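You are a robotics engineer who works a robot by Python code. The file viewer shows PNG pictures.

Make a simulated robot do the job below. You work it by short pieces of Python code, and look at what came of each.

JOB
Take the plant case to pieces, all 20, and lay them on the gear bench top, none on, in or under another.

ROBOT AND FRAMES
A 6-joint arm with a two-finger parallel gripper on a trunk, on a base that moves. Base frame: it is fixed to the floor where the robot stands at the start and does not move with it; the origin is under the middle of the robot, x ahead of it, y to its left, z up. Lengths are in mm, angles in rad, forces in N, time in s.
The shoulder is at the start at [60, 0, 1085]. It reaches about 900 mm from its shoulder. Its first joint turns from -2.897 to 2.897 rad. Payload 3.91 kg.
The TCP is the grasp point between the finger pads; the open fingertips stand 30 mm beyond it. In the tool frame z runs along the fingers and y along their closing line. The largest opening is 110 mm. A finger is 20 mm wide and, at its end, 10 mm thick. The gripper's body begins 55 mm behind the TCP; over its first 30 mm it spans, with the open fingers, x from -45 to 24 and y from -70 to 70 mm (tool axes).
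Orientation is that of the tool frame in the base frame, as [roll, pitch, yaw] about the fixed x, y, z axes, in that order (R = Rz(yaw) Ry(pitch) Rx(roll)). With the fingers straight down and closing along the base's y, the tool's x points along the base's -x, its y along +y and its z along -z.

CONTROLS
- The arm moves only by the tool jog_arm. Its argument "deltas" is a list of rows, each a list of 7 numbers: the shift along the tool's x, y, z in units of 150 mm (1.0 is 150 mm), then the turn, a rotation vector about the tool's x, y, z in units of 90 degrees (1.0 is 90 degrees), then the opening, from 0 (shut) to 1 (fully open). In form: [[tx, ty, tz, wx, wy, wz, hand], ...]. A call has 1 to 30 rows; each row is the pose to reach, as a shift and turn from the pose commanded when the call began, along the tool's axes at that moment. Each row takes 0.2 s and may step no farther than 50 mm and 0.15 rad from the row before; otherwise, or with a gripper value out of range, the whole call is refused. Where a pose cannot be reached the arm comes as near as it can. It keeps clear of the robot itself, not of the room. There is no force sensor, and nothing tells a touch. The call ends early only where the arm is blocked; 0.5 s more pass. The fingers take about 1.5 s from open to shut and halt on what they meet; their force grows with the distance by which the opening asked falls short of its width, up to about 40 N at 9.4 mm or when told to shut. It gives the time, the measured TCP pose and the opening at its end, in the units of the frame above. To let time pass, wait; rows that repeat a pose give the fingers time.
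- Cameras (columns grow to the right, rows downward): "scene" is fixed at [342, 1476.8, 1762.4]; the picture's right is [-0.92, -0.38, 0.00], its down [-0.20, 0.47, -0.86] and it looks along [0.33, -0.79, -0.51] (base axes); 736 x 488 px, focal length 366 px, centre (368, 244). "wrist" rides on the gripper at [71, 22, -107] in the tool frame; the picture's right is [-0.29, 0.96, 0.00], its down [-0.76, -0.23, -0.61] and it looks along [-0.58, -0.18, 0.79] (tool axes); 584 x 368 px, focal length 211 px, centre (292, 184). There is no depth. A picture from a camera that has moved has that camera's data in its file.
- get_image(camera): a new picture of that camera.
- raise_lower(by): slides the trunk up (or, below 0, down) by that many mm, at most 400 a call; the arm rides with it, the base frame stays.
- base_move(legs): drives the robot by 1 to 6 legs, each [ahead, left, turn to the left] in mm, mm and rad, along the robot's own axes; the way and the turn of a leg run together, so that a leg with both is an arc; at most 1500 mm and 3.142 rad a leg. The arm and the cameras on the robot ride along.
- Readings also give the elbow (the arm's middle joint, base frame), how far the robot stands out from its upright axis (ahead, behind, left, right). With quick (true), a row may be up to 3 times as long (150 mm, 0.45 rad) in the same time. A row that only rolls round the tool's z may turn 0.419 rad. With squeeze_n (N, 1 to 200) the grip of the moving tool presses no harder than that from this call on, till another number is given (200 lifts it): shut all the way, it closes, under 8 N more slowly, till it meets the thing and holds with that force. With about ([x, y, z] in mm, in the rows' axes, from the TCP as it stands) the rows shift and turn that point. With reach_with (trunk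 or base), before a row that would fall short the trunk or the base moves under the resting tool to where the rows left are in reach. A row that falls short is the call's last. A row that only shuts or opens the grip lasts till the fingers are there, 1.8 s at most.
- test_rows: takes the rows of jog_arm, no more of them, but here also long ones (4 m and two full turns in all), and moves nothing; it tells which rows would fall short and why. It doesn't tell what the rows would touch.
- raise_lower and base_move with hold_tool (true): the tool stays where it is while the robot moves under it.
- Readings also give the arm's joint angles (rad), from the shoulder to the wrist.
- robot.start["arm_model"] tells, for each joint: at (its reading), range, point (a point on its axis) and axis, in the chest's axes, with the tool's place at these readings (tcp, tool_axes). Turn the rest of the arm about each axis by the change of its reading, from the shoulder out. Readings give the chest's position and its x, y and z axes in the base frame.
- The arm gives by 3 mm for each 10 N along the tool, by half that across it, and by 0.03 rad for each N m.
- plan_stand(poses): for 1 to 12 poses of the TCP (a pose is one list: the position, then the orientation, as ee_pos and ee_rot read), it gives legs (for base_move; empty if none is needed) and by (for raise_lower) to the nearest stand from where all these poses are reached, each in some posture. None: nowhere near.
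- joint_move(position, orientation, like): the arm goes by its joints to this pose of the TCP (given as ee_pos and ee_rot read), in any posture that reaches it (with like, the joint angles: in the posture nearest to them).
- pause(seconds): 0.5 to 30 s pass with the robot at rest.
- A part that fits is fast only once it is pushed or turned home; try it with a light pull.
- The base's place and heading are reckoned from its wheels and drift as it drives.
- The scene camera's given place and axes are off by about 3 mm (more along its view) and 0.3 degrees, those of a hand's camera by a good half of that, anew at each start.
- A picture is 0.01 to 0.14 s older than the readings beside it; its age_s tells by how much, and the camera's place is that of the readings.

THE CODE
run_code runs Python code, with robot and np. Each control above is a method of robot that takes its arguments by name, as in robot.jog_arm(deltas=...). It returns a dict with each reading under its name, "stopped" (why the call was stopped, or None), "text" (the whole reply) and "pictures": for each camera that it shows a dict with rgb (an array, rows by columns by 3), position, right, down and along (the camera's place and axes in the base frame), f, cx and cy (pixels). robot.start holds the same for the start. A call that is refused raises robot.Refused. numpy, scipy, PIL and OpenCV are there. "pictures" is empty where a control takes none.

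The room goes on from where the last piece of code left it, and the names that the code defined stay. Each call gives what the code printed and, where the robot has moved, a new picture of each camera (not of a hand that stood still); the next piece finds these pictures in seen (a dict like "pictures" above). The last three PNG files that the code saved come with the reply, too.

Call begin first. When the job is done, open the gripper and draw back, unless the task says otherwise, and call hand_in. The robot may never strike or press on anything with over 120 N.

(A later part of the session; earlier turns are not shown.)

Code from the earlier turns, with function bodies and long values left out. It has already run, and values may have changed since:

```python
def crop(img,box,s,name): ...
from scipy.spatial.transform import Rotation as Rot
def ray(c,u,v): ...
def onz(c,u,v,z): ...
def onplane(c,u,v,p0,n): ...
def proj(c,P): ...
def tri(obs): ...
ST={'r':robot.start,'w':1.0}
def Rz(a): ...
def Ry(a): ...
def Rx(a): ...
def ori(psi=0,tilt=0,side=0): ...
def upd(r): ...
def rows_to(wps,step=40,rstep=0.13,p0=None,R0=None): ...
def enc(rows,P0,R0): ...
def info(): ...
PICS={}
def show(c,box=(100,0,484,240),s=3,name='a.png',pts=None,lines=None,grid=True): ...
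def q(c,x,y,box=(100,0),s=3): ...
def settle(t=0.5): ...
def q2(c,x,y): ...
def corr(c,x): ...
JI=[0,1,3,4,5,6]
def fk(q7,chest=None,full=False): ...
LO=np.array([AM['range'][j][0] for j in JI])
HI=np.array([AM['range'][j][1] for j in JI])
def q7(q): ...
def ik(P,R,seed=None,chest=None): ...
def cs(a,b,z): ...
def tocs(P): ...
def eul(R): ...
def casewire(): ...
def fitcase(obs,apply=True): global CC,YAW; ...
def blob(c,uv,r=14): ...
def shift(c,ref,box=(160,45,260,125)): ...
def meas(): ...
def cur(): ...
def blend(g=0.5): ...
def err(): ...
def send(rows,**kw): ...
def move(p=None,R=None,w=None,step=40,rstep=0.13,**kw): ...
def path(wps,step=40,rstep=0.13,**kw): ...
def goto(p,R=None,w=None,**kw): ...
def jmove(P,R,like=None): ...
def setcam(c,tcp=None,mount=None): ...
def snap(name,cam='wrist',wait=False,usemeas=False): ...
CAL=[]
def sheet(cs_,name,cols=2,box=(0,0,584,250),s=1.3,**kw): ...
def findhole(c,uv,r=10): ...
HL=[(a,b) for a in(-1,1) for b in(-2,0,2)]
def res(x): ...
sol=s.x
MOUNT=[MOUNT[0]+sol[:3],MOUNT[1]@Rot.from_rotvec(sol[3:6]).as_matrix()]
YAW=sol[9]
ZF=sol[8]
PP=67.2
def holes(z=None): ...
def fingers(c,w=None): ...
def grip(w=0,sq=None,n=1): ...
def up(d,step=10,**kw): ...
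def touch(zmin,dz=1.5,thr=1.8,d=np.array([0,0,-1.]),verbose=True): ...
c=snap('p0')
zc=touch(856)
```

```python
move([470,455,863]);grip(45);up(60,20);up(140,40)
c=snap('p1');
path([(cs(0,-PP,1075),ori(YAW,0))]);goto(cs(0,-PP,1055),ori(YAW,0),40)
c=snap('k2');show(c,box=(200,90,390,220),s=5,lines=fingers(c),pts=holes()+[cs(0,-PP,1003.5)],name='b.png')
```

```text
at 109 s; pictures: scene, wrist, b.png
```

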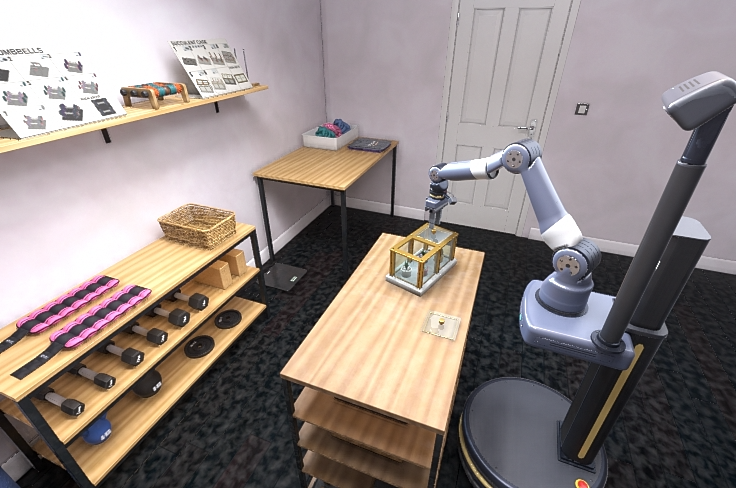

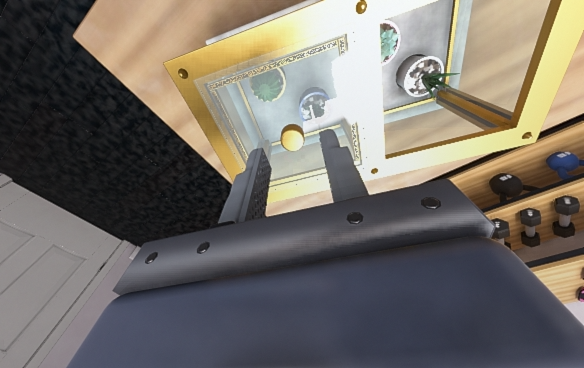

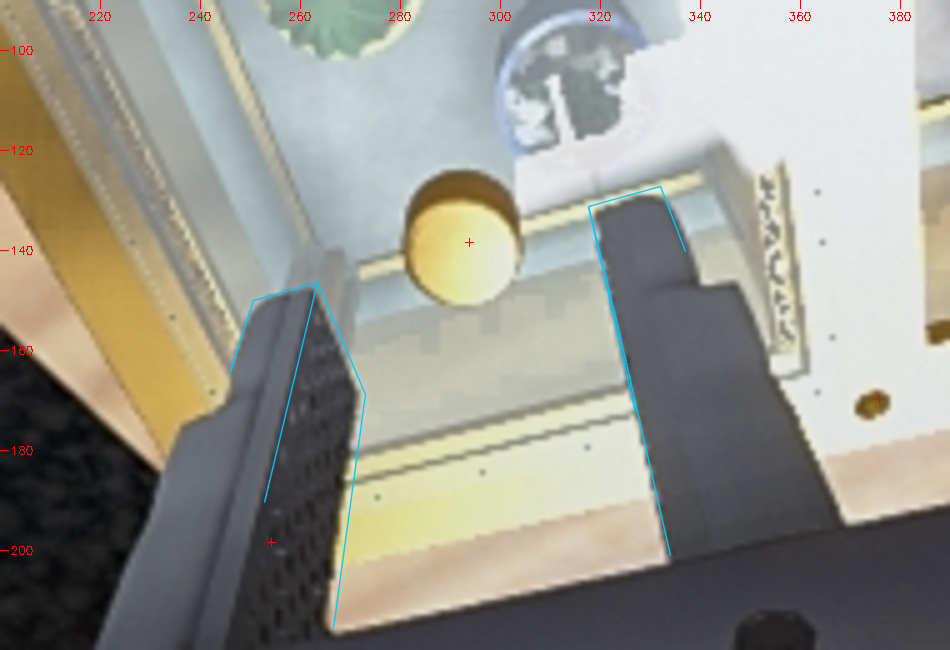

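```python
def rerr():
    e=err();return np.round(e[0],1).tolist(),np.round(e[1],2).tolist()
k=onz(PICS['k2'],200+463/5,90+253/5,1003.5);print(tocs(k))
move([k[0],k[1],1020],step=12);settle();print(rerr())
wd=grip(0,25);print(wd,rerr());assert 15<wd<22
up(6,3);settle();print(rerr());up(10,5);settle();print(rerr(),ST['r']['width']);assert abs(err()[0][2])<3
up(40,20)
path([(np.array([455,280,1070]),ori(0,0))],step=30)
goto(np.array([458,292,885.]),ori(0,0),step=25)
c=snap('p0');show(c,name='a.png',box=(0,0,584,300),s=2)
move([458,292,870],step=6)
zc=touch(856);print(zc)
```

```text
[   1.56  -68.7  1003.5 ]
([0.2, 0.8, -0.1], [-0.03, -0.03, 0.02])
18.9 ([0.2, 1.1, 0.2], [0.25, -0.12, 0.19])
([0.9, -0.2, 0.2], [0.29, -0.01, 0.19])
([-0.0, 0.7, -0.4], [0.29, -0.01, 0.19]) 18.9
0.0 [(np.float64(868.5), np.float64(-0.4)), (np.float64(867.0), np.float64(-0.0)), (np.float64(865.5), np.float64(-0.1)), (np.float64(864.0), np.float64(0.3)), (np.float64(862.5), np.float64(-0.0)), (np.float64(861.0), np.float64(1.5)), (np.float64(859.5), np.float64(3.0))]
862.5
at 130 s; pictures: scene, wrist, a.png
```

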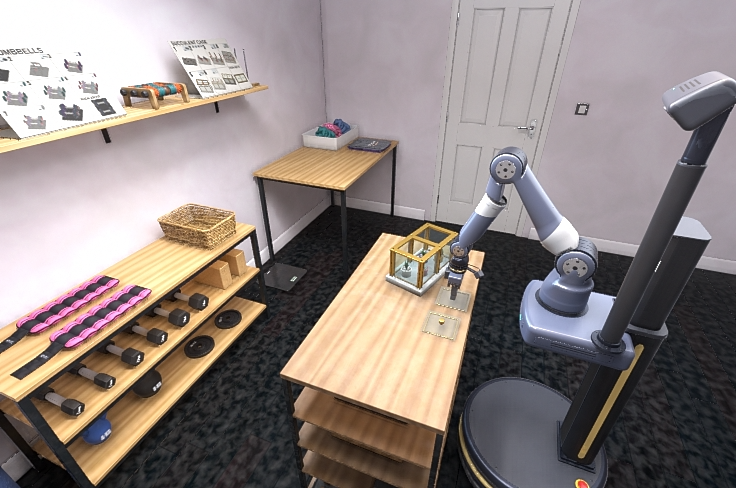

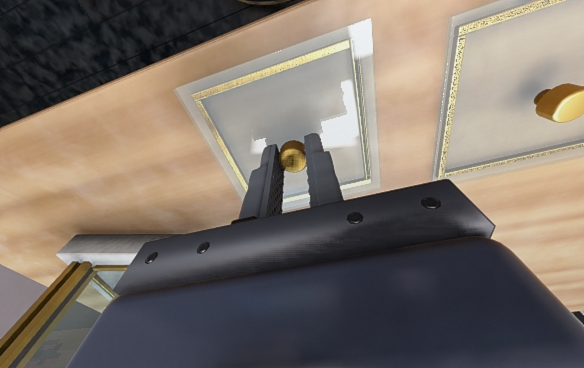

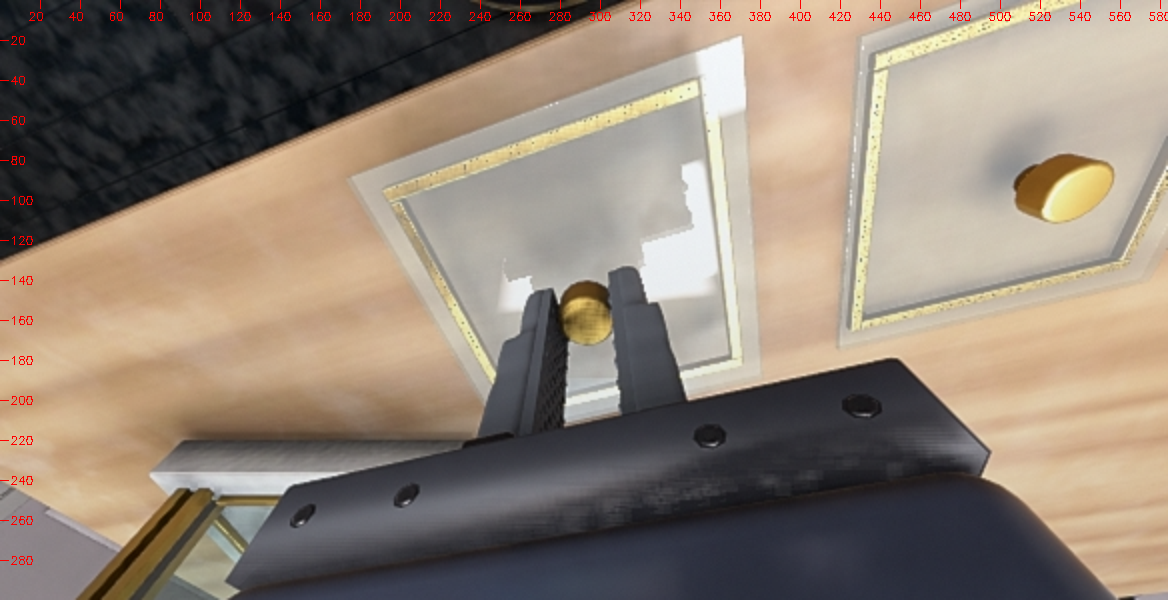

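```python
move([458,292,862]);grip(45);up(60,20);up(150,40)
goto(cs(-20,30,1055),ori(YAW,0),90);c=snap('f0');show(c,name='a.png',pts=holes())
goto(cs(-10,185,1030),ori(YAW-90+10,-28),110);info();c=snap('f1');show(c,name='b.png',pts=holes(),box=(80,0,504,240))
```

```text
t 143.0 pos [664.8, 336.5, 1030.8] rot [-3.139, 0.486, 1.453] w 110.1 q [-0.176, 0.963, 0.0, 0.977, -0.473, 1.379, 1.998]
at 143 s; pictures: scene, wrist, a.png, b.png
```

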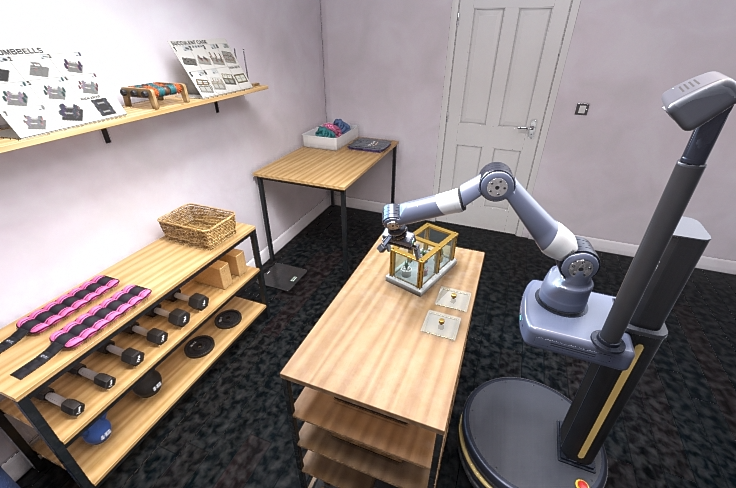

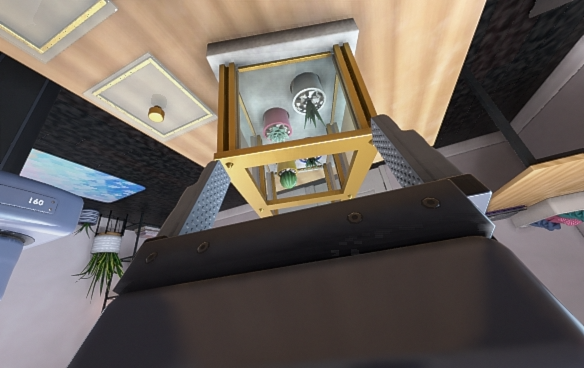

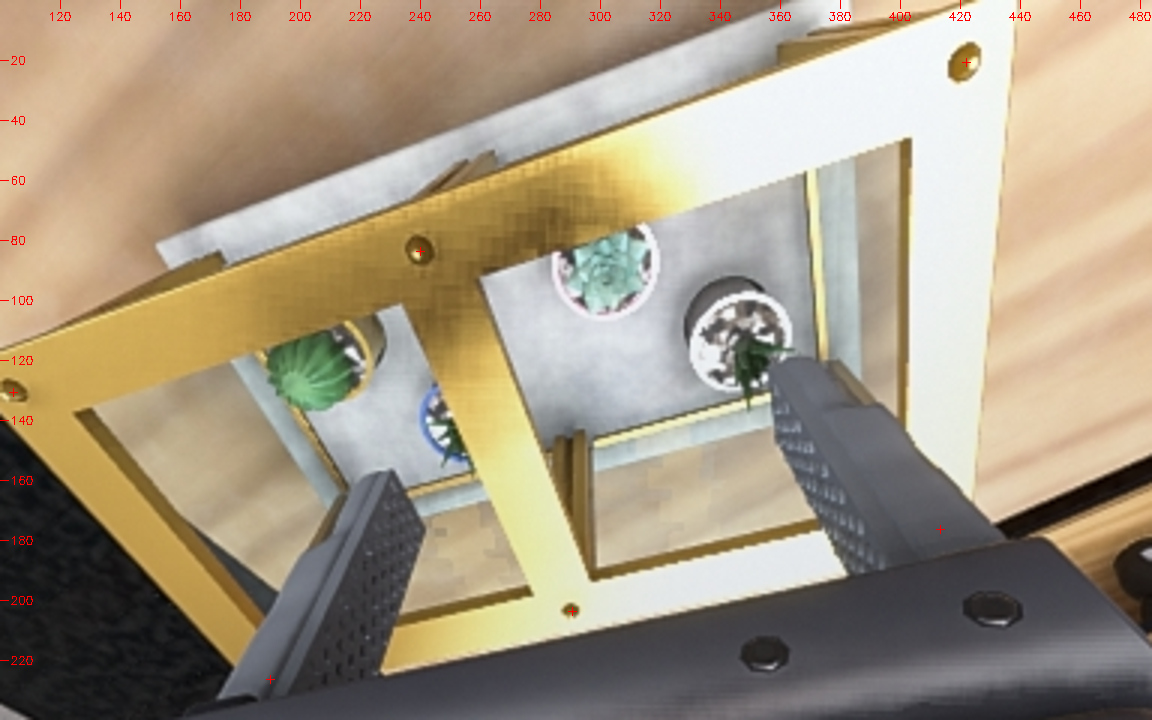

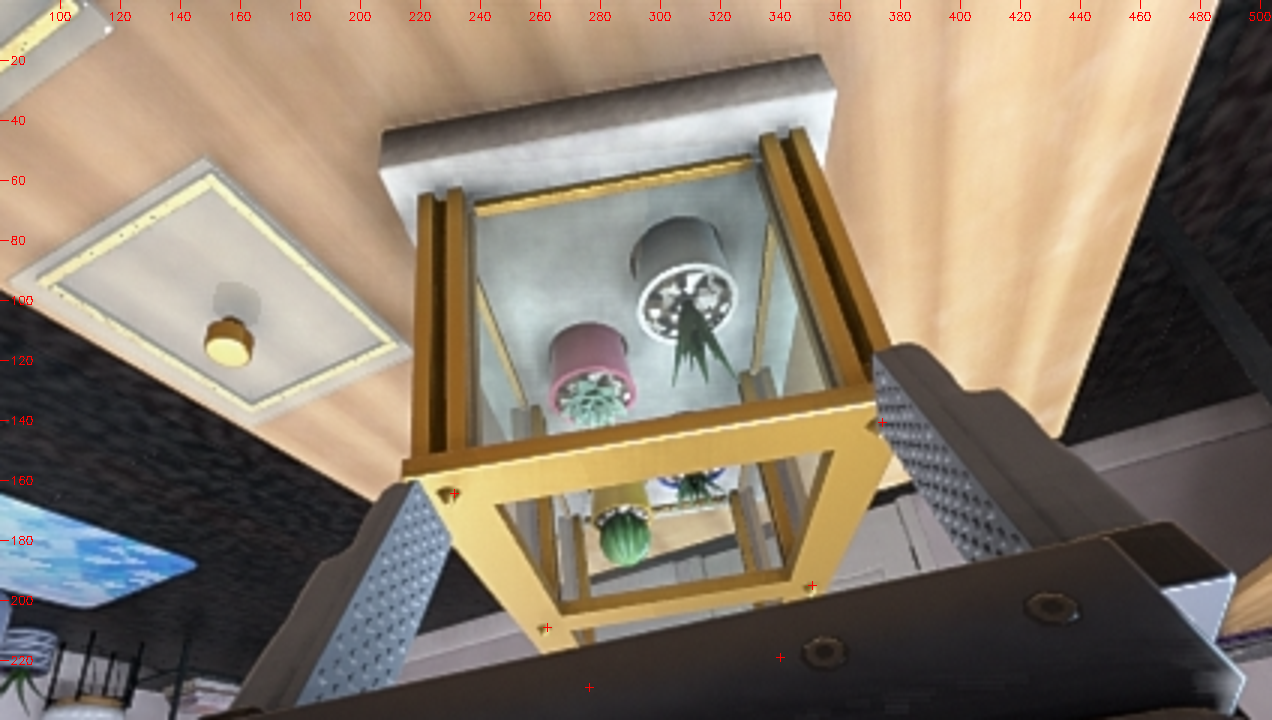

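```python
f0,f1=PICS['f0'],PICS['f1']
def pb(c,x,y,b,box=(80,0),s=3): return tocs(onplane(*q(c,x,y,box,s),cs(0,b,0),Rz(YAW)@[0,1,0]))
print('frame edge',pb(f1,403,479,145),pb(f1,402,461,145),pb(f1,640,441,145),pb(f1,638,423,145))
print('base',pb(f1,378,170,154.5),pb(f1,382,131,154.5),pb(f1,837,91,154.5),pb(f1,820,54,154.5))
print('bar',pb(f1,562,615,11.5),pb(f1,562,600,11.5))
for uv in [(402,303),(480,277),(533,597),(592,583),(911,137),(74,411)]: print(tocs(onz(*q(f0,*uv),ZF)))
print('post',pb(f1,419,195,144),pb(f1,434,193,144),pb(f1,447,189,144),pb(f1,463,187,144),pb(f1,760,135,144),pb(f1,805,128,144))
print(tri([q(f1,378,170,(80,0)),q(PICS['c4'],0,0)][:1]+[(setcam(PICS['c3']),(1046-759)/1.3,(394-325)/1.3)]))
```

```text
frame edge [-78.88 145.   981.5 ] [-79.35 145.   974.95] [ -7.26 145.   981.91] [ -6.97 145.   975.38]
base [-87.7  154.5  848.35] [-87.11 154.5  824.49] [ 85.08 154.5  849.89] [ 85.12 154.5  825.48]
bar [-57.2   11.5  981.55] [-56.54  11.5  973.76]
[-56.66 -10.51 982.27]
[-56.69  12.64 982.27]
[ 55.86 -11.85 982.27]
[ 55.65  11.51 982.27]
[-56.03 122.8  982.27]
[ -56.91 -121.46  982.27]
post [-76.23 144.   850.83] [-70.28 144.   851.21] [-65.13 144.   850.19] [-58.8  144.   850.69] [ 57.23 144.   850.94] [ 74.44 144.   851.5 ]
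(array([583.17, 332.07, 851.43]), [[-0.2, 0.1], [0.2, -0.0]])
at 143 s; pictures: none, as the robot has not moved
```

```python
ZT=823.0;ZB=850.0
path([(cs(0,120,1070),ori(YAW-60,0)),(cs(0,0,1060),ori(YAW,0))])
goto(cs(0,0.3,1030),ori(YAW,0),45,step=20)
c=snap('f2');show(c,name='a.png',pts=holes(),lines=fingers(c)+[[cs(-56,b,ZF),cs(56,b,ZF)] for b in(-11.5,11.5)])
move(cs(0,0.3,1003.5),step=8);settle();print(rerr())
wd=grip(0,40);print(wd,rerr());assert 18<wd<26
for i in range(4):
    up(2,2);settle();print(round(cur()[0][2],1),rerr(),ST['r']['width'])
c=snap('f3');show(c,name='b.png',pts=holes(),box=(40,0,544,240),s=2.5)
```

```text
([-0.3, -0.7, -0.8], [-0.05, 0.05, 0.05])
21.4 ([0.0, 0.4, -1.2], [-0.03, 0.11, 0.05])
1005.5 ([-0.2, 0.9, -3.2], [-0.03, 0.11, 0.05]) 21.4
1007.5 ([0.7, -0.3, -1.5], [-0.03, 0.11, 0.05]) 21.4
1009.5 ([1.5, 0.9, -1.6], [-0.03, 0.11, 0.05]) 21.4
1011.5 ([0.0, 0.4, -1.1], [-0.03, 0.11, 0.05]) 21.4
at 157 s; pictures: scene, wrist, a.png, b.png
```

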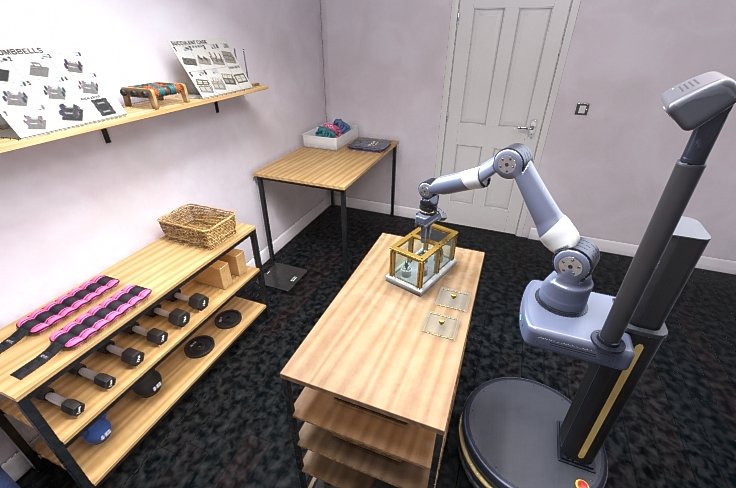

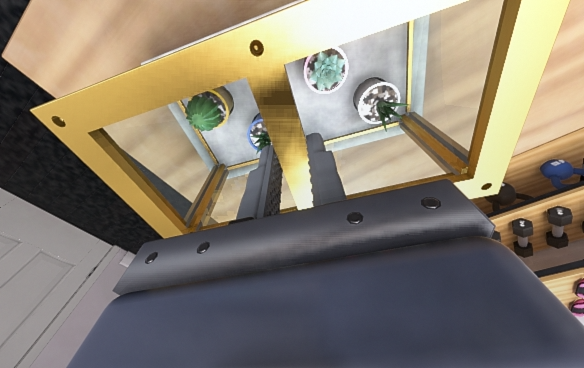

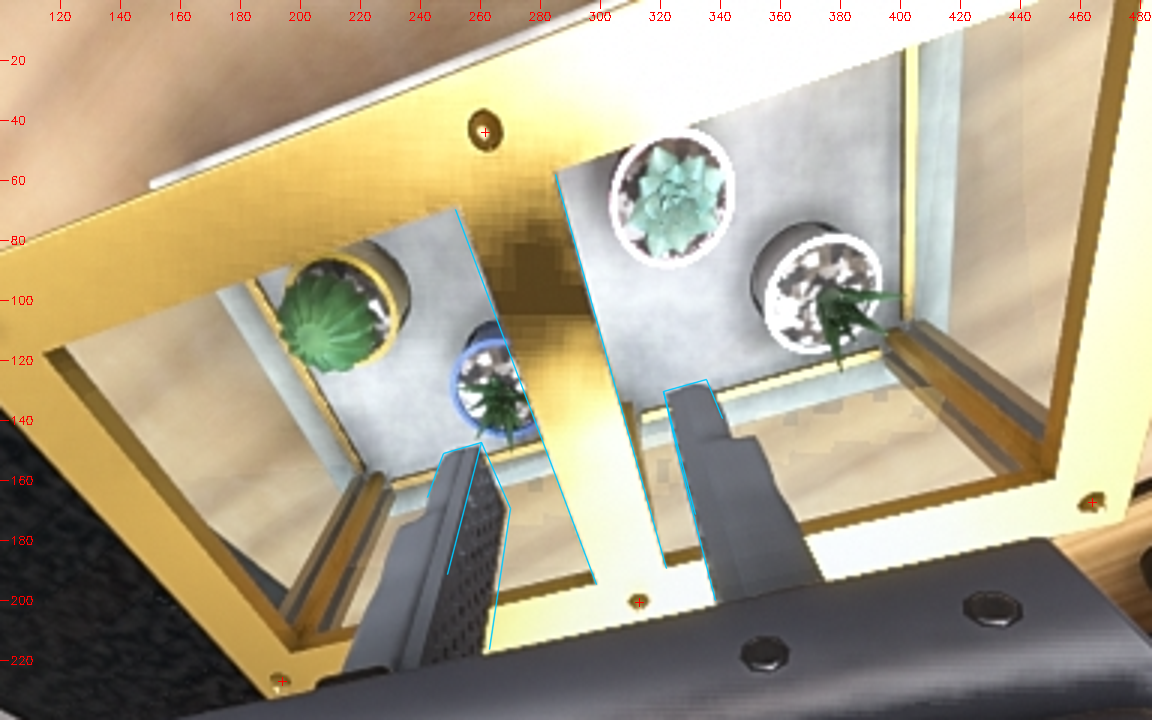

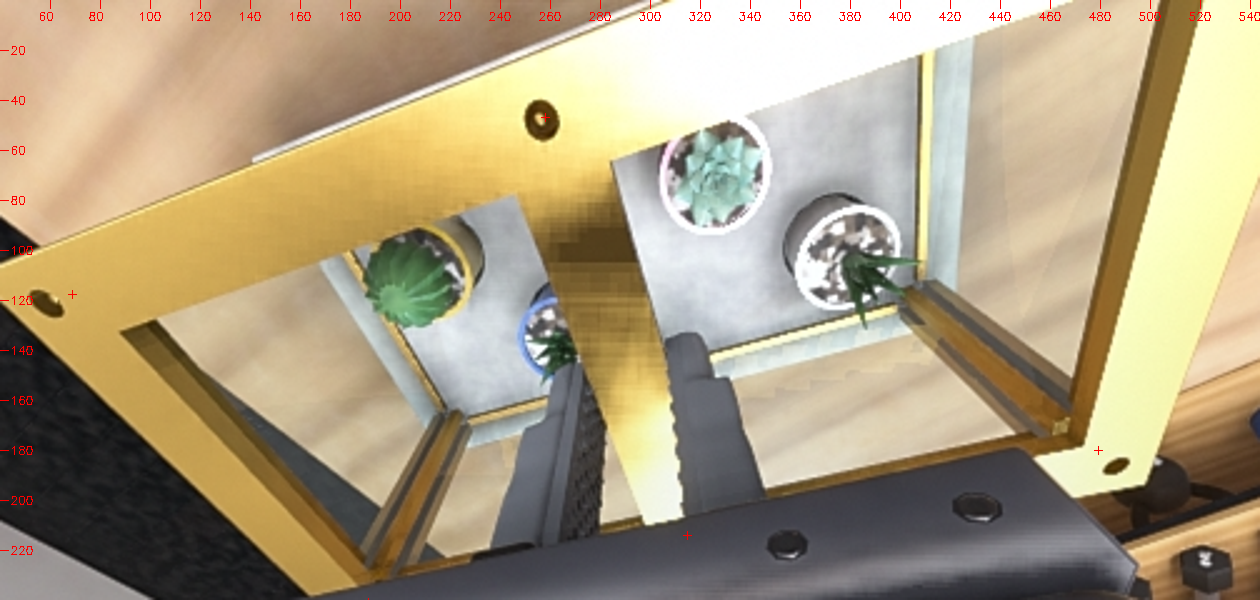

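```python
up(8,2);settle();print(rerr());up(30,8);settle();print(rerr(),ST['r']['width'])
c=snap('f4');show(c,name='b.png',pts=holes(975),box=(40,0,544,240),s=2.5)
s=snap('s',cam='scene');show(s,box=(370,195,480,305),s=8,name='a.png',grid=False)
```

```text
([0.3, -0.3, 0.4], [-0.03, 0.11, 0.05])
([-0.8, 0.5, -0.3], [-0.03, 0.11, 0.05]) 21.4
at 160 s; pictures: scene, wrist, b.png, a.png
```

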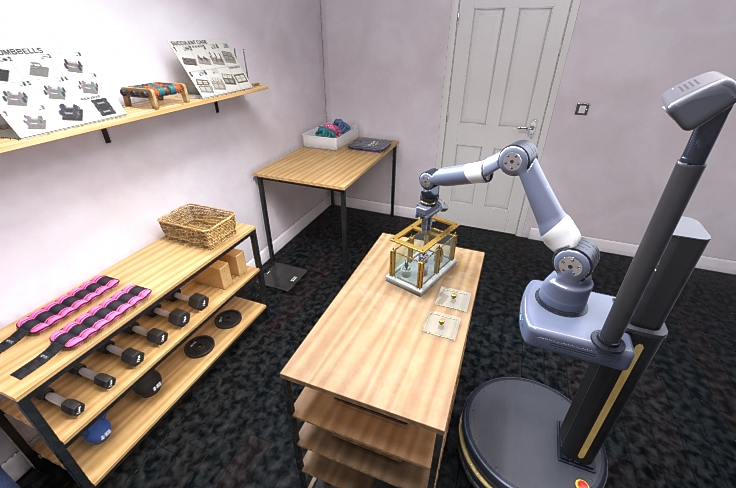

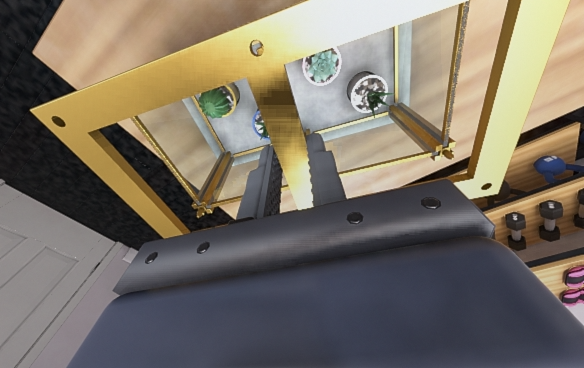

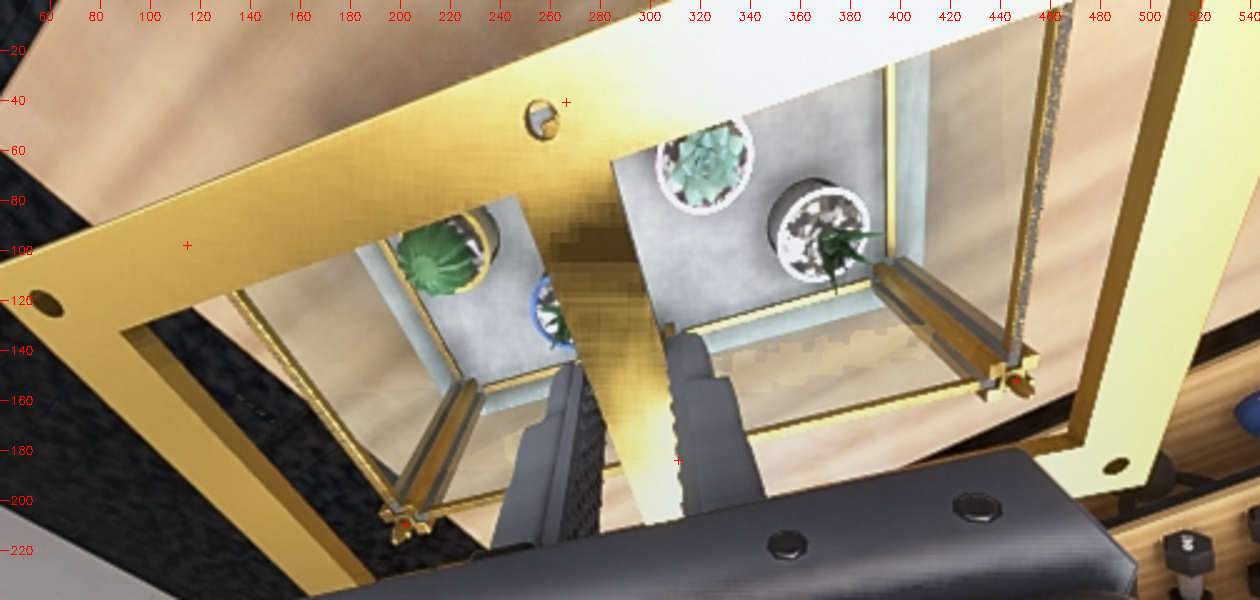

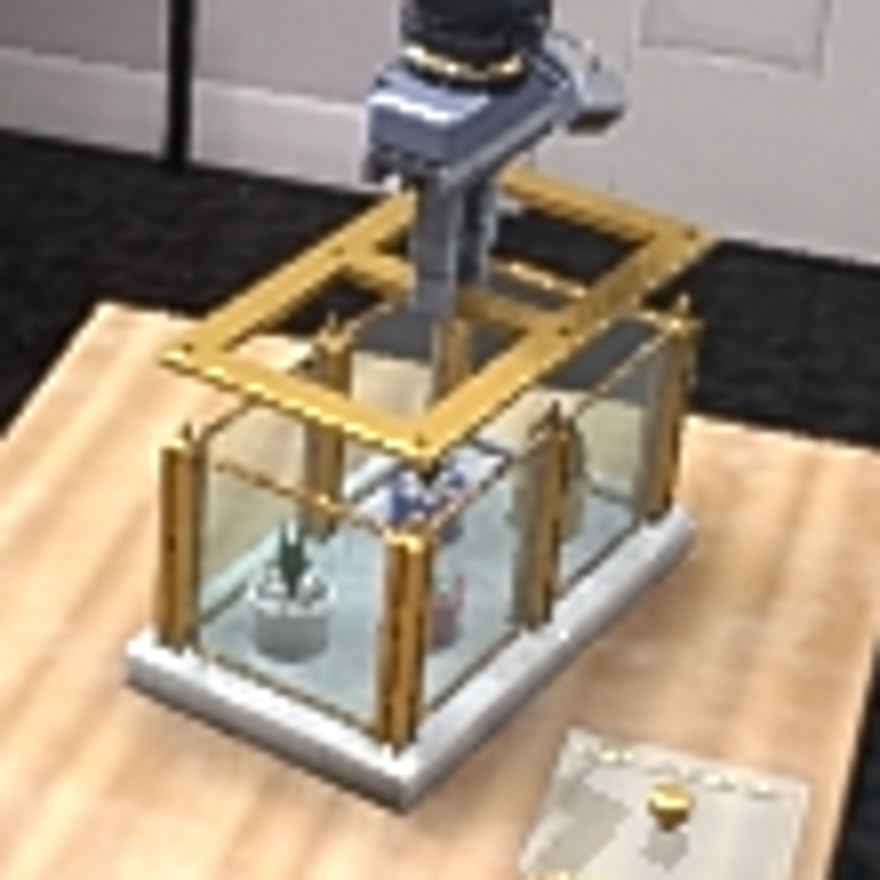

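```python
up(15,15)
path([(np.array([700,420,1060.]),ori(-80,0)),(np.array([720,447,1030.]),ori(-90,0))],step=25,rstep=0.1)
goto(np.array([720,447,880.]),ori(-90,0),step=22)
c=snap('p0');show(c,name='a.png',box=(0,0,584,300),s=2)
move([720,447,861],step=6)
zc=touch(846);print(zc)
```

```text
-0.8999999999999773 [(np.float64(859.5), np.float64(-0.9)), (np.float64(858.0), np.float64(1.0))]
859.9
at 171 s; pictures: scene, wrist, a.png
```

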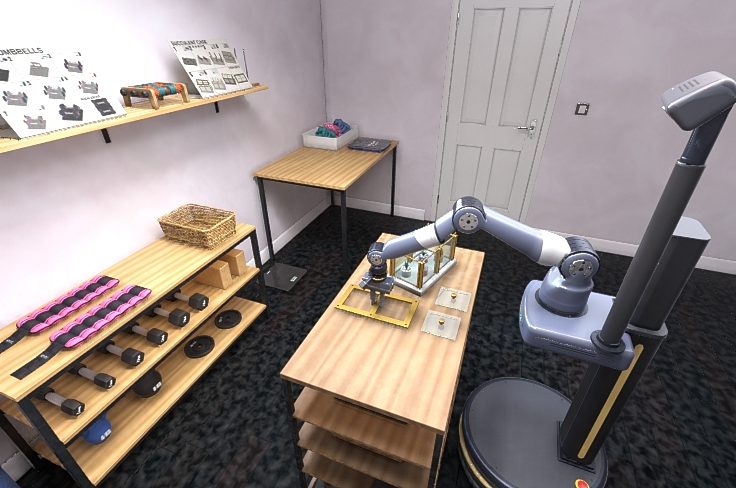

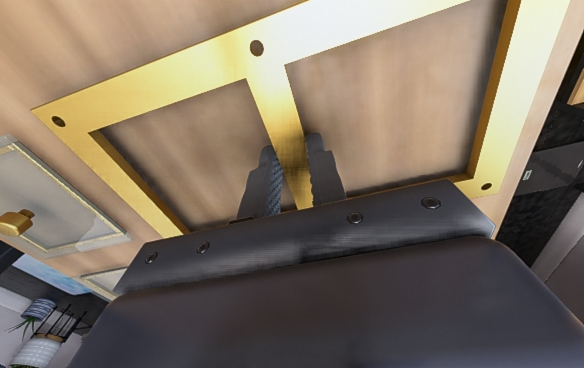

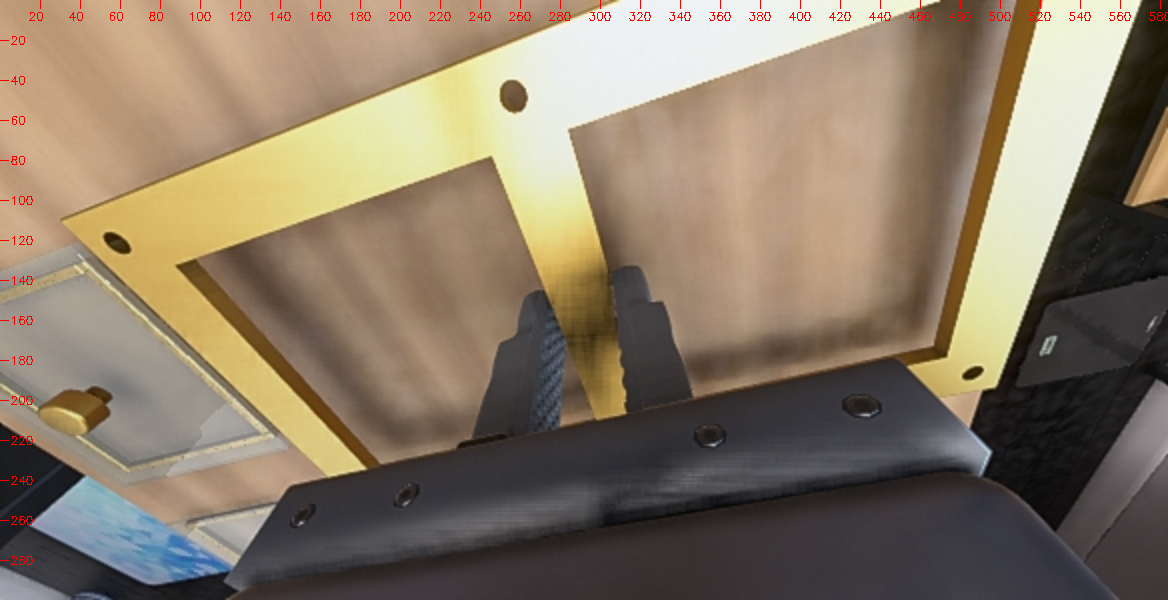

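```python
for i in range(9):
    up(-1.5);settle();e=err()[0][2];print(round(cur()[0][2],1),rerr())
    if e>2.8: break
```

```text
856.5 ([1.1, 0.3, 0.4], [-0.11, -0.05, 0.18])
855.0 ([0.1, -0.5, -0.2], [-0.11, -0.05, 0.18])
853.5 ([-0.2, 0.1, -0.4], [-0.17, -0.05, 0.23])
852.0 ([1.0, -0.6, -0.3], [-0.11, -0.1, 0.12])
850.5 ([1.5, -0.2, 0.2], [-0.17, -0.05, 0.23])
849.0 ([1.6, -0.3, 1.4], [-0.05, 0.02, -0.34])
847.5 ([1.6, -0.3, 2.9], [-0.05, 0.02, -0.34])
at 178 s; pictures: scene, wrist
```

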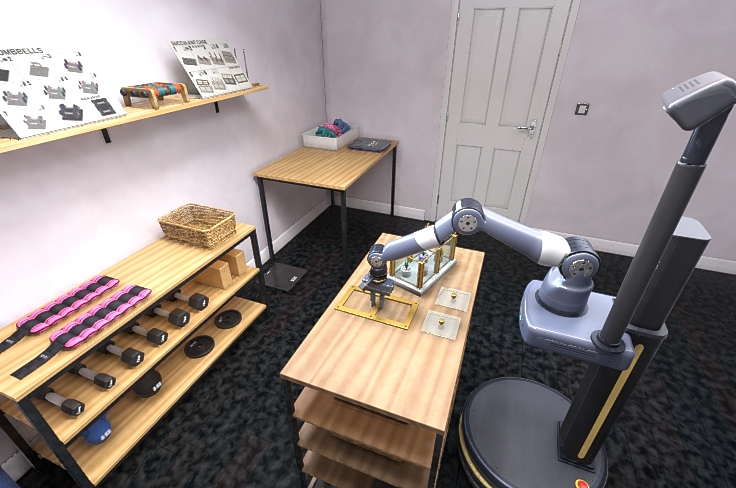

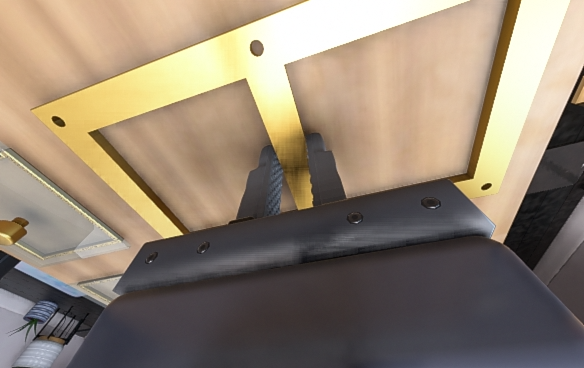

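```python
ZT=820.5
def touch(zmin,dz=1.5,thr=2.2,d=np.array([0,0,-1.]),verbose=True):
    settle();base=[-(err()[0]@d)];out=[];e=base[0];hit=False
    while True:
        P,R=cur()
        if P[2]-dz<zmin: print('no contact down to',round(P[2],1));break
        move(P+d*dz);settle();e=-(err()[0]@d);out.append((round(float(cur()[0][2]),1),round(float(e),1)))
        b=np.median(base+[0])
        if e-b>thr and (hit or e-b>3.2): break
        hit=e-b>0.9
        if not hit: base.append(e)
    if verbose: print(out)
    return cur()[0][2]+(e-np.median(base+[0]))
move([720,447,851]);grip(45);up(40,15);up(160,40)
path([(cs(0,90,1075),ori(-70,0))]);goto(cs(0,90,1070),ori(-90,0),110);c=snap('o1');show(c,name='a.png',pts=holes(975))
goto(cs(0,0,1070),ori(0,0),110);c=snap('o0');show(c,name='b.png',pts=holes(975))
```

```text
at 192 s; pictures: scene, wrist, a.png, b.png
```

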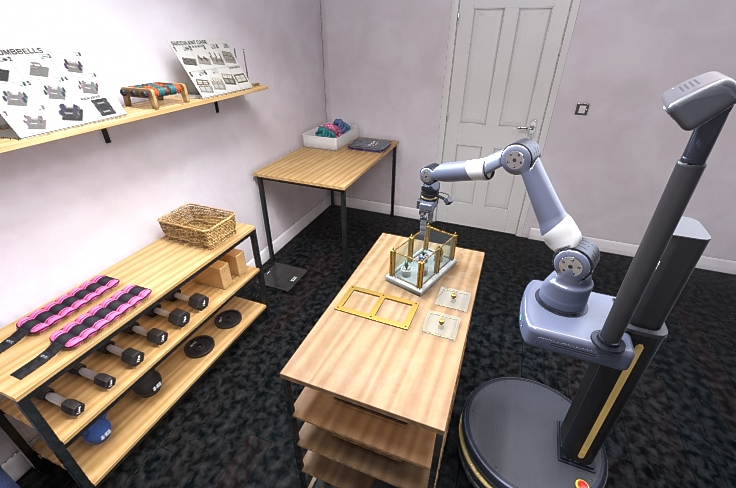

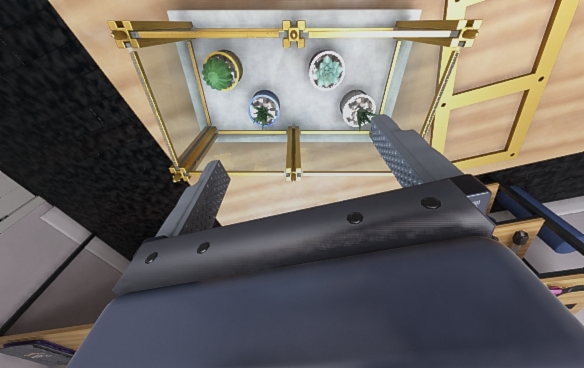

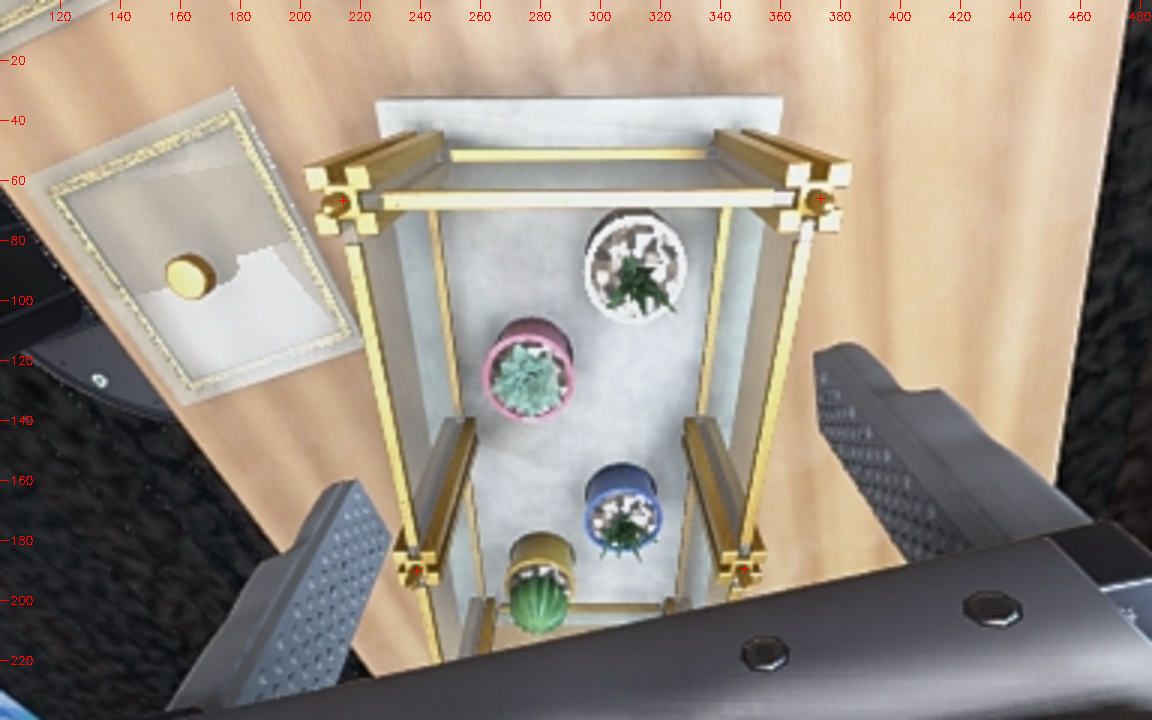

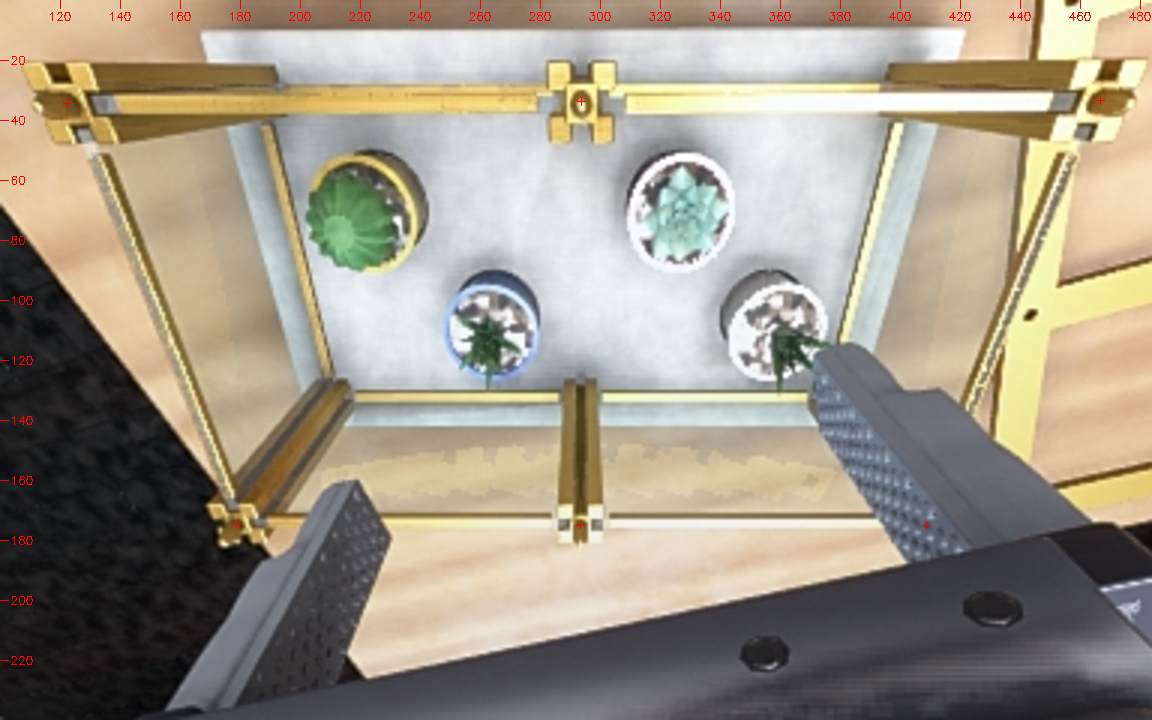

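```python
o0,o1=PICS['o0'],PICS['o1']
for z in(972,975):
  print(z,[tocs(onz(*q(o0,*uv),z))[:2] for uv in[(117,96),(117,113),(537,96),(537,112),(625,94),(625,111),(1050,93),(1050,110),(400,515),(400,527),(750,516),(750,528),(101,155),(1072,155)]])
  print([tocs(onz(*q(o1,*uv),z))[:2] for uv in[(385,194),(385,209),(775,191),(775,206),(351,243),(806,236),(415,540),(750,540)]])
print('bottom',[tocs(onz(*q(o0,*uv),ZB))[:2] for uv in[(450,391),(450,402),(700,391),(700,402),(201,31),(965,30)]])
print('post',[tocs(onz(*q(o0,*uv),975))[:2] for uv in[(548,61),(615,61),(550,142),(613,142),(570,70),(592,70)]])
def Rlay(theta,yaw=0,sgn=-1):  # tool pointing along +x (turned by yaw), theta below horizontal
    return Rz(yaw)@Ry(-(90-theta))@ori(90*sgn)
print(Rlay(30))
np.set_printoptions(precision=2)
for yc in(615,770):
  for xf in(875,715,555):
    for sgn in(-1,1):
      th=28;R=Rlay(th,0,sgn);P=np.array([xf,yc,ZT])-R[:,2]*128
      qq,e=ik(P,R,[-0.6,0.9,0,1.3,0.8,0.8,sgn*-1.0]);print(xf,yc,sgn,P,qq,round(e,1),fk(qq,full=True)[2][2],fk(qq,full=True)[2][4])
```

```text
972 [array([ -68.52, -122.51]), array([ -64.83, -124.15]), array([-68.27, -11.64]), array([-64.81, -11.78]), array([-68.64,  11.48]), array([-64.97,  11.65]), array([-68.59, 122.58]), array([-64.94, 124.23]), array([ 64.81, -70.65]), array([ 70.56, -71.64]), array([65.1 , 66.28]), array([70.85, 67.22]), array([ -55.29, -132.85]), array([-54.77, 134.84])]
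[array([-55.8 , 135.52]), array([-56.51, 131.72]), array([ 55.13, 135.88]), array([ 55.84, 132.09]), array([-68.34, 122.75]), array([ 66.43, 124.2 ]), array([-66.79,  12.89]), array([68.1 , 12.83])]
975 [array([ -68.61, -120.72]), array([ -64.97, -122.34]), array([-68.36, -11.48]), array([-64.95, -11.61]), array([-68.72,  11.31]), array([-65.11,  11.47]), array([-68.68, 120.79]), array([-65.08, 122.41]), array([ 62.77, -69.62]), array([ 68.44, -70.6 ]), array([63.06, 65.3 ]), array([68.72, 66.23]), array([ -55.57, -130.91]), array([-55.06, 132.87])]
[array([-54.98, 135.94]), array([-55.69, 132.19]), array([ 54.32, 136.29]), array([ 55.02, 132.56]), array([-67.35, 123.36]), array([ 65.46, 124.79]), array([-65.82,  15.11]), array([67.1 , 15.04])]
bottom [array([ 65.96, -71.16]), array([ 72.36, -71.95]), array([65.97, 65.13]), array([72.36, 65.88]), array([ -86.02, -152.12]), array([-85.52, 152.77])]
post [array([-75.52,  -8.41]), array([-75.47,   8.49]), array([-58.31,  -8.38]), array([-58.28,   8.55]), array([-73.7 ,  -2.88]), array([-73.68,   2.71])]
[[-0.    0.5   0.87]
 [ 1.    0.    0.  ]
 [-0.    0.87 -0.5 ]]
875 615 -1 [761.98 615.   880.59] [-0.54  1.34  0.    1.04  1.11 -0.53  0.8 ] 0.0 [ 400.75  507.51 1240.98] [580.98 614.9  976.84]
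875 615 1 [761.98 615.   880.59] [-0.54  1.34  0.    1.04  1.11 -0.53 -2.34] 0.0 [ 400.74  507.55 1240.93] [580.94 614.95 976.77]
715 615 -1 [601.98 615.   880.59] [-0.73  1.17  0.    1.57  0.95 -0.81  1.2 ] 0.0 [ 343.58  545.44 1297.76] [421.   614.89 976.87]
715 615 1 [601.98 615.   880.59] [-0.73  1.17  0.    1.57  0.95 -0.81 -1.94] 0.0 [ 343.57  545.5  1297.69] [420.96 614.95 976.8 ]
555 615 -1 [441.98 615.   880.59] [-1.06  1.12  0.    1.9   1.12 -1.03  1.44] 0.0 [ 255.58  604.62 1314.01] [261.01 614.9  976.89]
555 615 1 [441.98 615.   880.59] [-1.06  1.12  0.    1.9   1.12 -1.03 -1.7 ] 0.0 [ 255.55  604.69 1313.94] [260.97 614.95 976.81]
875 770 -1 [761.98 770.   880.59] [-0.75  1.58  0.    0.46  1.78 -0.66  0.15] 0.0 [ 370.32  576.29 1155.48] [580.96 769.93 976.81]
875 770 1 [761.98 770.   880.59] [-0.75  1.58  0.    0.46 -1.36  0.66  0.15] 0.0 [ 370.35  576.27 1155.35] [580.99 770.07 976.86]
715 770 -1 [601.98 770.   880.59] [-0.95  1.32  0.    1.11  1.46 -0.8   0.74] 0.0 [ 304.49  608.89 1249.41] [420.98 769.9  976.84]
715 770 1 [601.98 770.   880.59] [-0.95  1.32  0.    1.11  1.46 -0.8  -2.41] 0.0 [ 304.47  608.93 1249.34] [420.94 769.96 976.77]
555 770 -1 [441.98 770.   880.59] [-1.23  1.21  0.    1.42  1.53 -0.98  0.99] 0.0 [ 214.44  640.36 1284.82] [260.99 769.89 976.85]
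555 770 1 [441.98 770.   880.59] [-1.23  1.21  0.    1.42  1.53 -0.98 -2.16] 0.0 [ 214.42  640.4  1284.75] [260.95 769.95 976.78]
at 192 s; pictures: none, as the robot has not moved
```

```python
ZP=974.0;HP=124.0;OV=26.0;LP=HP-OV+30
def check(wps,p0=None,R0=None,seed=None,step=40,rstep=0.13):
    rows=rows_to([(p,R,0) for p,R in wps],step,rstep,p0,R0)
    qq=np.array(ST['r']['joint angles']) if seed is None else seed
    Q=[qq];E=[]
    for p,R,w in rows:
        qq,e=ik(p,R,qq);Q.append(qq);E.append(e)
    Q=np.array(Q)
    return dict(maxerr=round(max(E),1),maxstep=round(float(np.abs(np.diff(Q,axis=0)).max()),2),margin=np.minimum(Q[:,JI]-LO,HI-Q[:,JI]).min(0).round(2),q6min=round(float(np.abs(Q[:,5]).min()),2),end=Q[-1])
Z=np.array([0,0,1.])
def laypose(E,th,yaw=0,h=0):
    R=Rlay(th,yaw,1);n=-R[:,1]
    return np.array([E[0],E[1],ZT+h])+2*n-R[:,2]*LP,R
PANES={'NR':(-1,1),'NL':(-1,-1),'FR':(1,1),'FL':(1,-1),'R':(0,2),'L':(0,-2)}
def panepose(k,z,off=(0,0)):
    a,b=PANES[k];return cs(a*PP+off[0],b*PP+off[1],z),ori(YAW+90 if a else YAW)
def transit(E,th=35):
    P,R=laypose(E,th,0,12)
    x=min(P[0],600)
    return [(np.array([530,430,1135.]),ori(90)),(np.array([x-10,min(P[1],640),1060.]),Rlay(55,0,1)),(P+[-20,0,60],R),(P,R)]
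PLAN=[('NR',(862,612)),('FR',(862,765)),('R',(705,612)),('NL',(705,765)),('FL',(548,612)),('L',(548,765))]
for k,E in PLAN:
    P,R=panepose(k,978);sd,e=ik(P,R,[0,0.8,0,1.2,0,1.2,-1.3 if PANES[k][0] else 0.2])
    print(k,e<0.1,check([(panepose(k,1132))]+transit(E),P,R,sd))
```

```text
NR True {'maxerr': np.float64(0.0), 'maxstep': 0.24, 'margin': array([2.21, 0.81, 1.03, 1.16, 0.7 , 1.54]), 'q6min': 0.43, 'end': array([-0.53,  1.25,  0.  ,  1.06, -1.7 ,  0.43,  0.46])}
FR True {'maxerr': np.float64(0.0), 'maxstep': 0.22, 'margin': array([2.11, 0.58, 0.48, 1.75, 0.43, 1.52]), 'q6min': 0.62, 'end': array([-0.73,  1.48,  0.  ,  0.51, -1.11,  0.66, -0.09])}
R True {'maxerr': np.float64(0.0), 'maxstep': 0.51, 'margin': array([2.12, 1.01, 0.9 , 0.81, 0.57, 1.66]), 'q6min': 0.5, 'end': array([-0.71,  1.05,  0.  ,  1.59, -2.05,  0.64,  1.03])}
NL True {'maxerr': np.float64(0.0), 'maxstep': 0.26, 'margin': array([1.91, 0.85, 1.11, 1.37, 0.7 , 1.26]), 'q6min': 0.62, 'end': array([-0.92,  1.21,  0.  ,  1.14, -1.49,  0.71,  0.54])}
FL True {'maxerr': np.float64(0.0), 'maxstep': 0.43, 'margin': array([1.79, 0.96, 0.55, 0.9 , 0.41, 1.3 ]), 'q6min': 0.62, 'end': array([-1.02,  0.97,  0.  ,  1.94, -1.96,  0.85,  1.31])}
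L True {'maxerr': np.float64(0.0), 'maxstep': 0.27, 'margin': array([1.63, 0.97, 0.86, 1.37, 0.56, 1.66]), 'q6min': 0.67, 'end': array([-1.19,  1.09,  0.  ,  1.47, -1.49,  0.87,  0.84])}
at 192 s; pictures: none, as the robot has not moved
```

```python
def panewire(k,z=ZP):
    a,b=PANES[k]
    if a: return [[cs(a*PP+s*2,b*PP-55,z),cs(a*PP+s*2,b*PP+55,z)] for s in(-1,1)]
    return [[cs(-55,b*PP+s*2,z),cs(55,b*PP+s*2,z)] for s in(-1,1)]
def hover(k):
    P,R=panepose(k,1060);move(P,R,26)
    P,R=panepose(k,1018);goto(P,R,26,step=20)
    c=snap('h');show(c,box=(220,20,370,220),s=5,lines=fingers(c)+panewire(k),pts=holes(975),name='a.png');return c
c=hover('NR');info()
```

```text
t 196.5 pos [576.8, 242.3, 1017.8] rot [3.139, -0.001, -1.865] w 26.3 q [0.183, 0.703, 0.0, 1.421, -0.002, 1.019, -1.463]
at 197 s; pictures: scene, wrist, a.png
```

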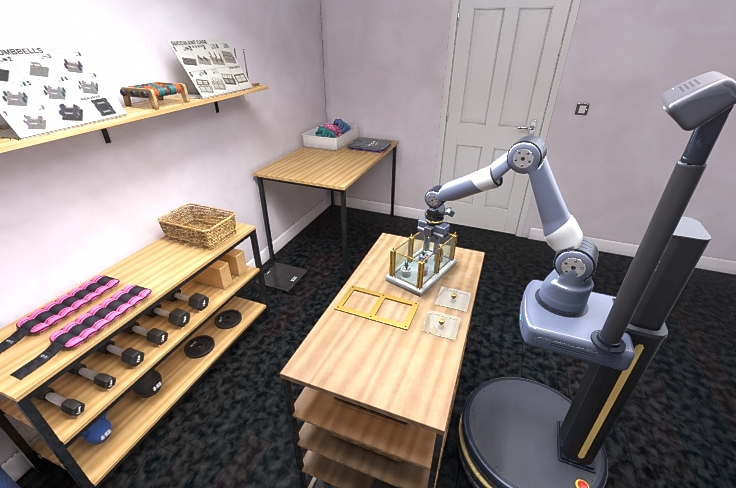

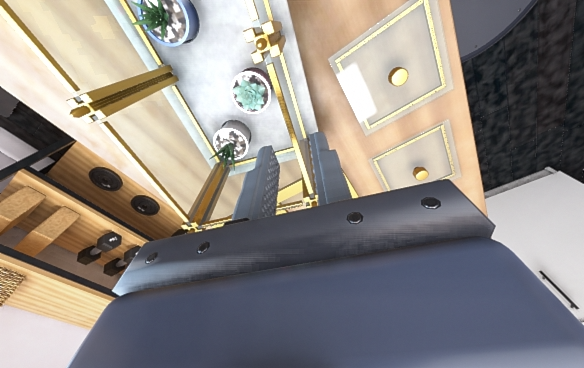

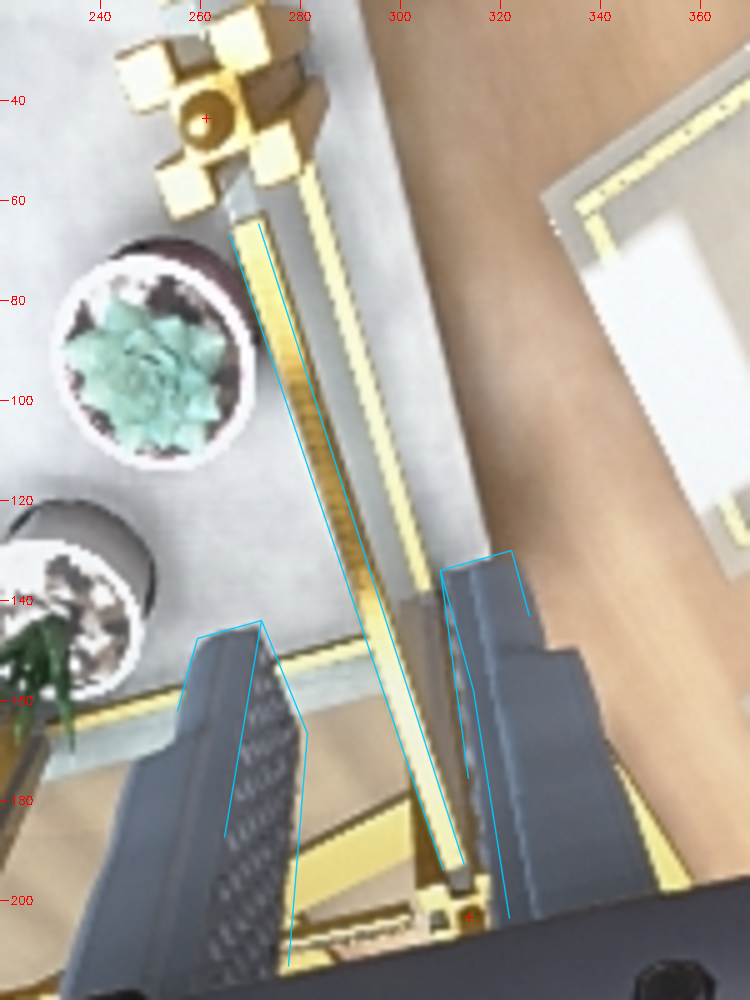

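```python
def pullpane(k,off=(0,0)):
    P,R=panepose(k,ZP+30-OV,off);move(P,R,step=10);settle();print('down',rerr())
    assert abs(err()[0][2])<3
    wd=grip(0,25);print('grip',wd,rerr());assert 0.8<wd<6
    for d,s in[(3,1.5),(3,1.5),(6,2),(30,6)]:
        up(d,s);settle();print(round(cur()[0][2]),rerr(),ST['r']['width']);assert abs(err()[0][2])<6
pullpane('NR')
c=snap('h2');show(c,name='a.png',pts=holes(975))
s=snap('s',cam='scene');show(s,box=(370,195,480,305),s=8,name='b.png',grid=False)
```

```text
down ([-0.2, 0.9, -0.5], [0.16, -0.26, -0.01])
grip 3.2 ([-0.3, 0.5, -0.4], [0.06, 0.02, 0.16])
981 ([0.7, 0.1, -0.7], [0.06, 0.02, 0.16]) 3.2
984 ([-0.5, 0.3, -0.6], [0.06, 0.02, 0.05]) 3.2
990 ([-0.7, -0.1, 0.3], [0.06, 0.02, 0.05]) 3.2
1020 ([-0.2, 1.3, -0.5], [0.06, 0.02, 0.05]) 3.2
at 206 s; pictures: scene, wrist, a.png, b.png
```

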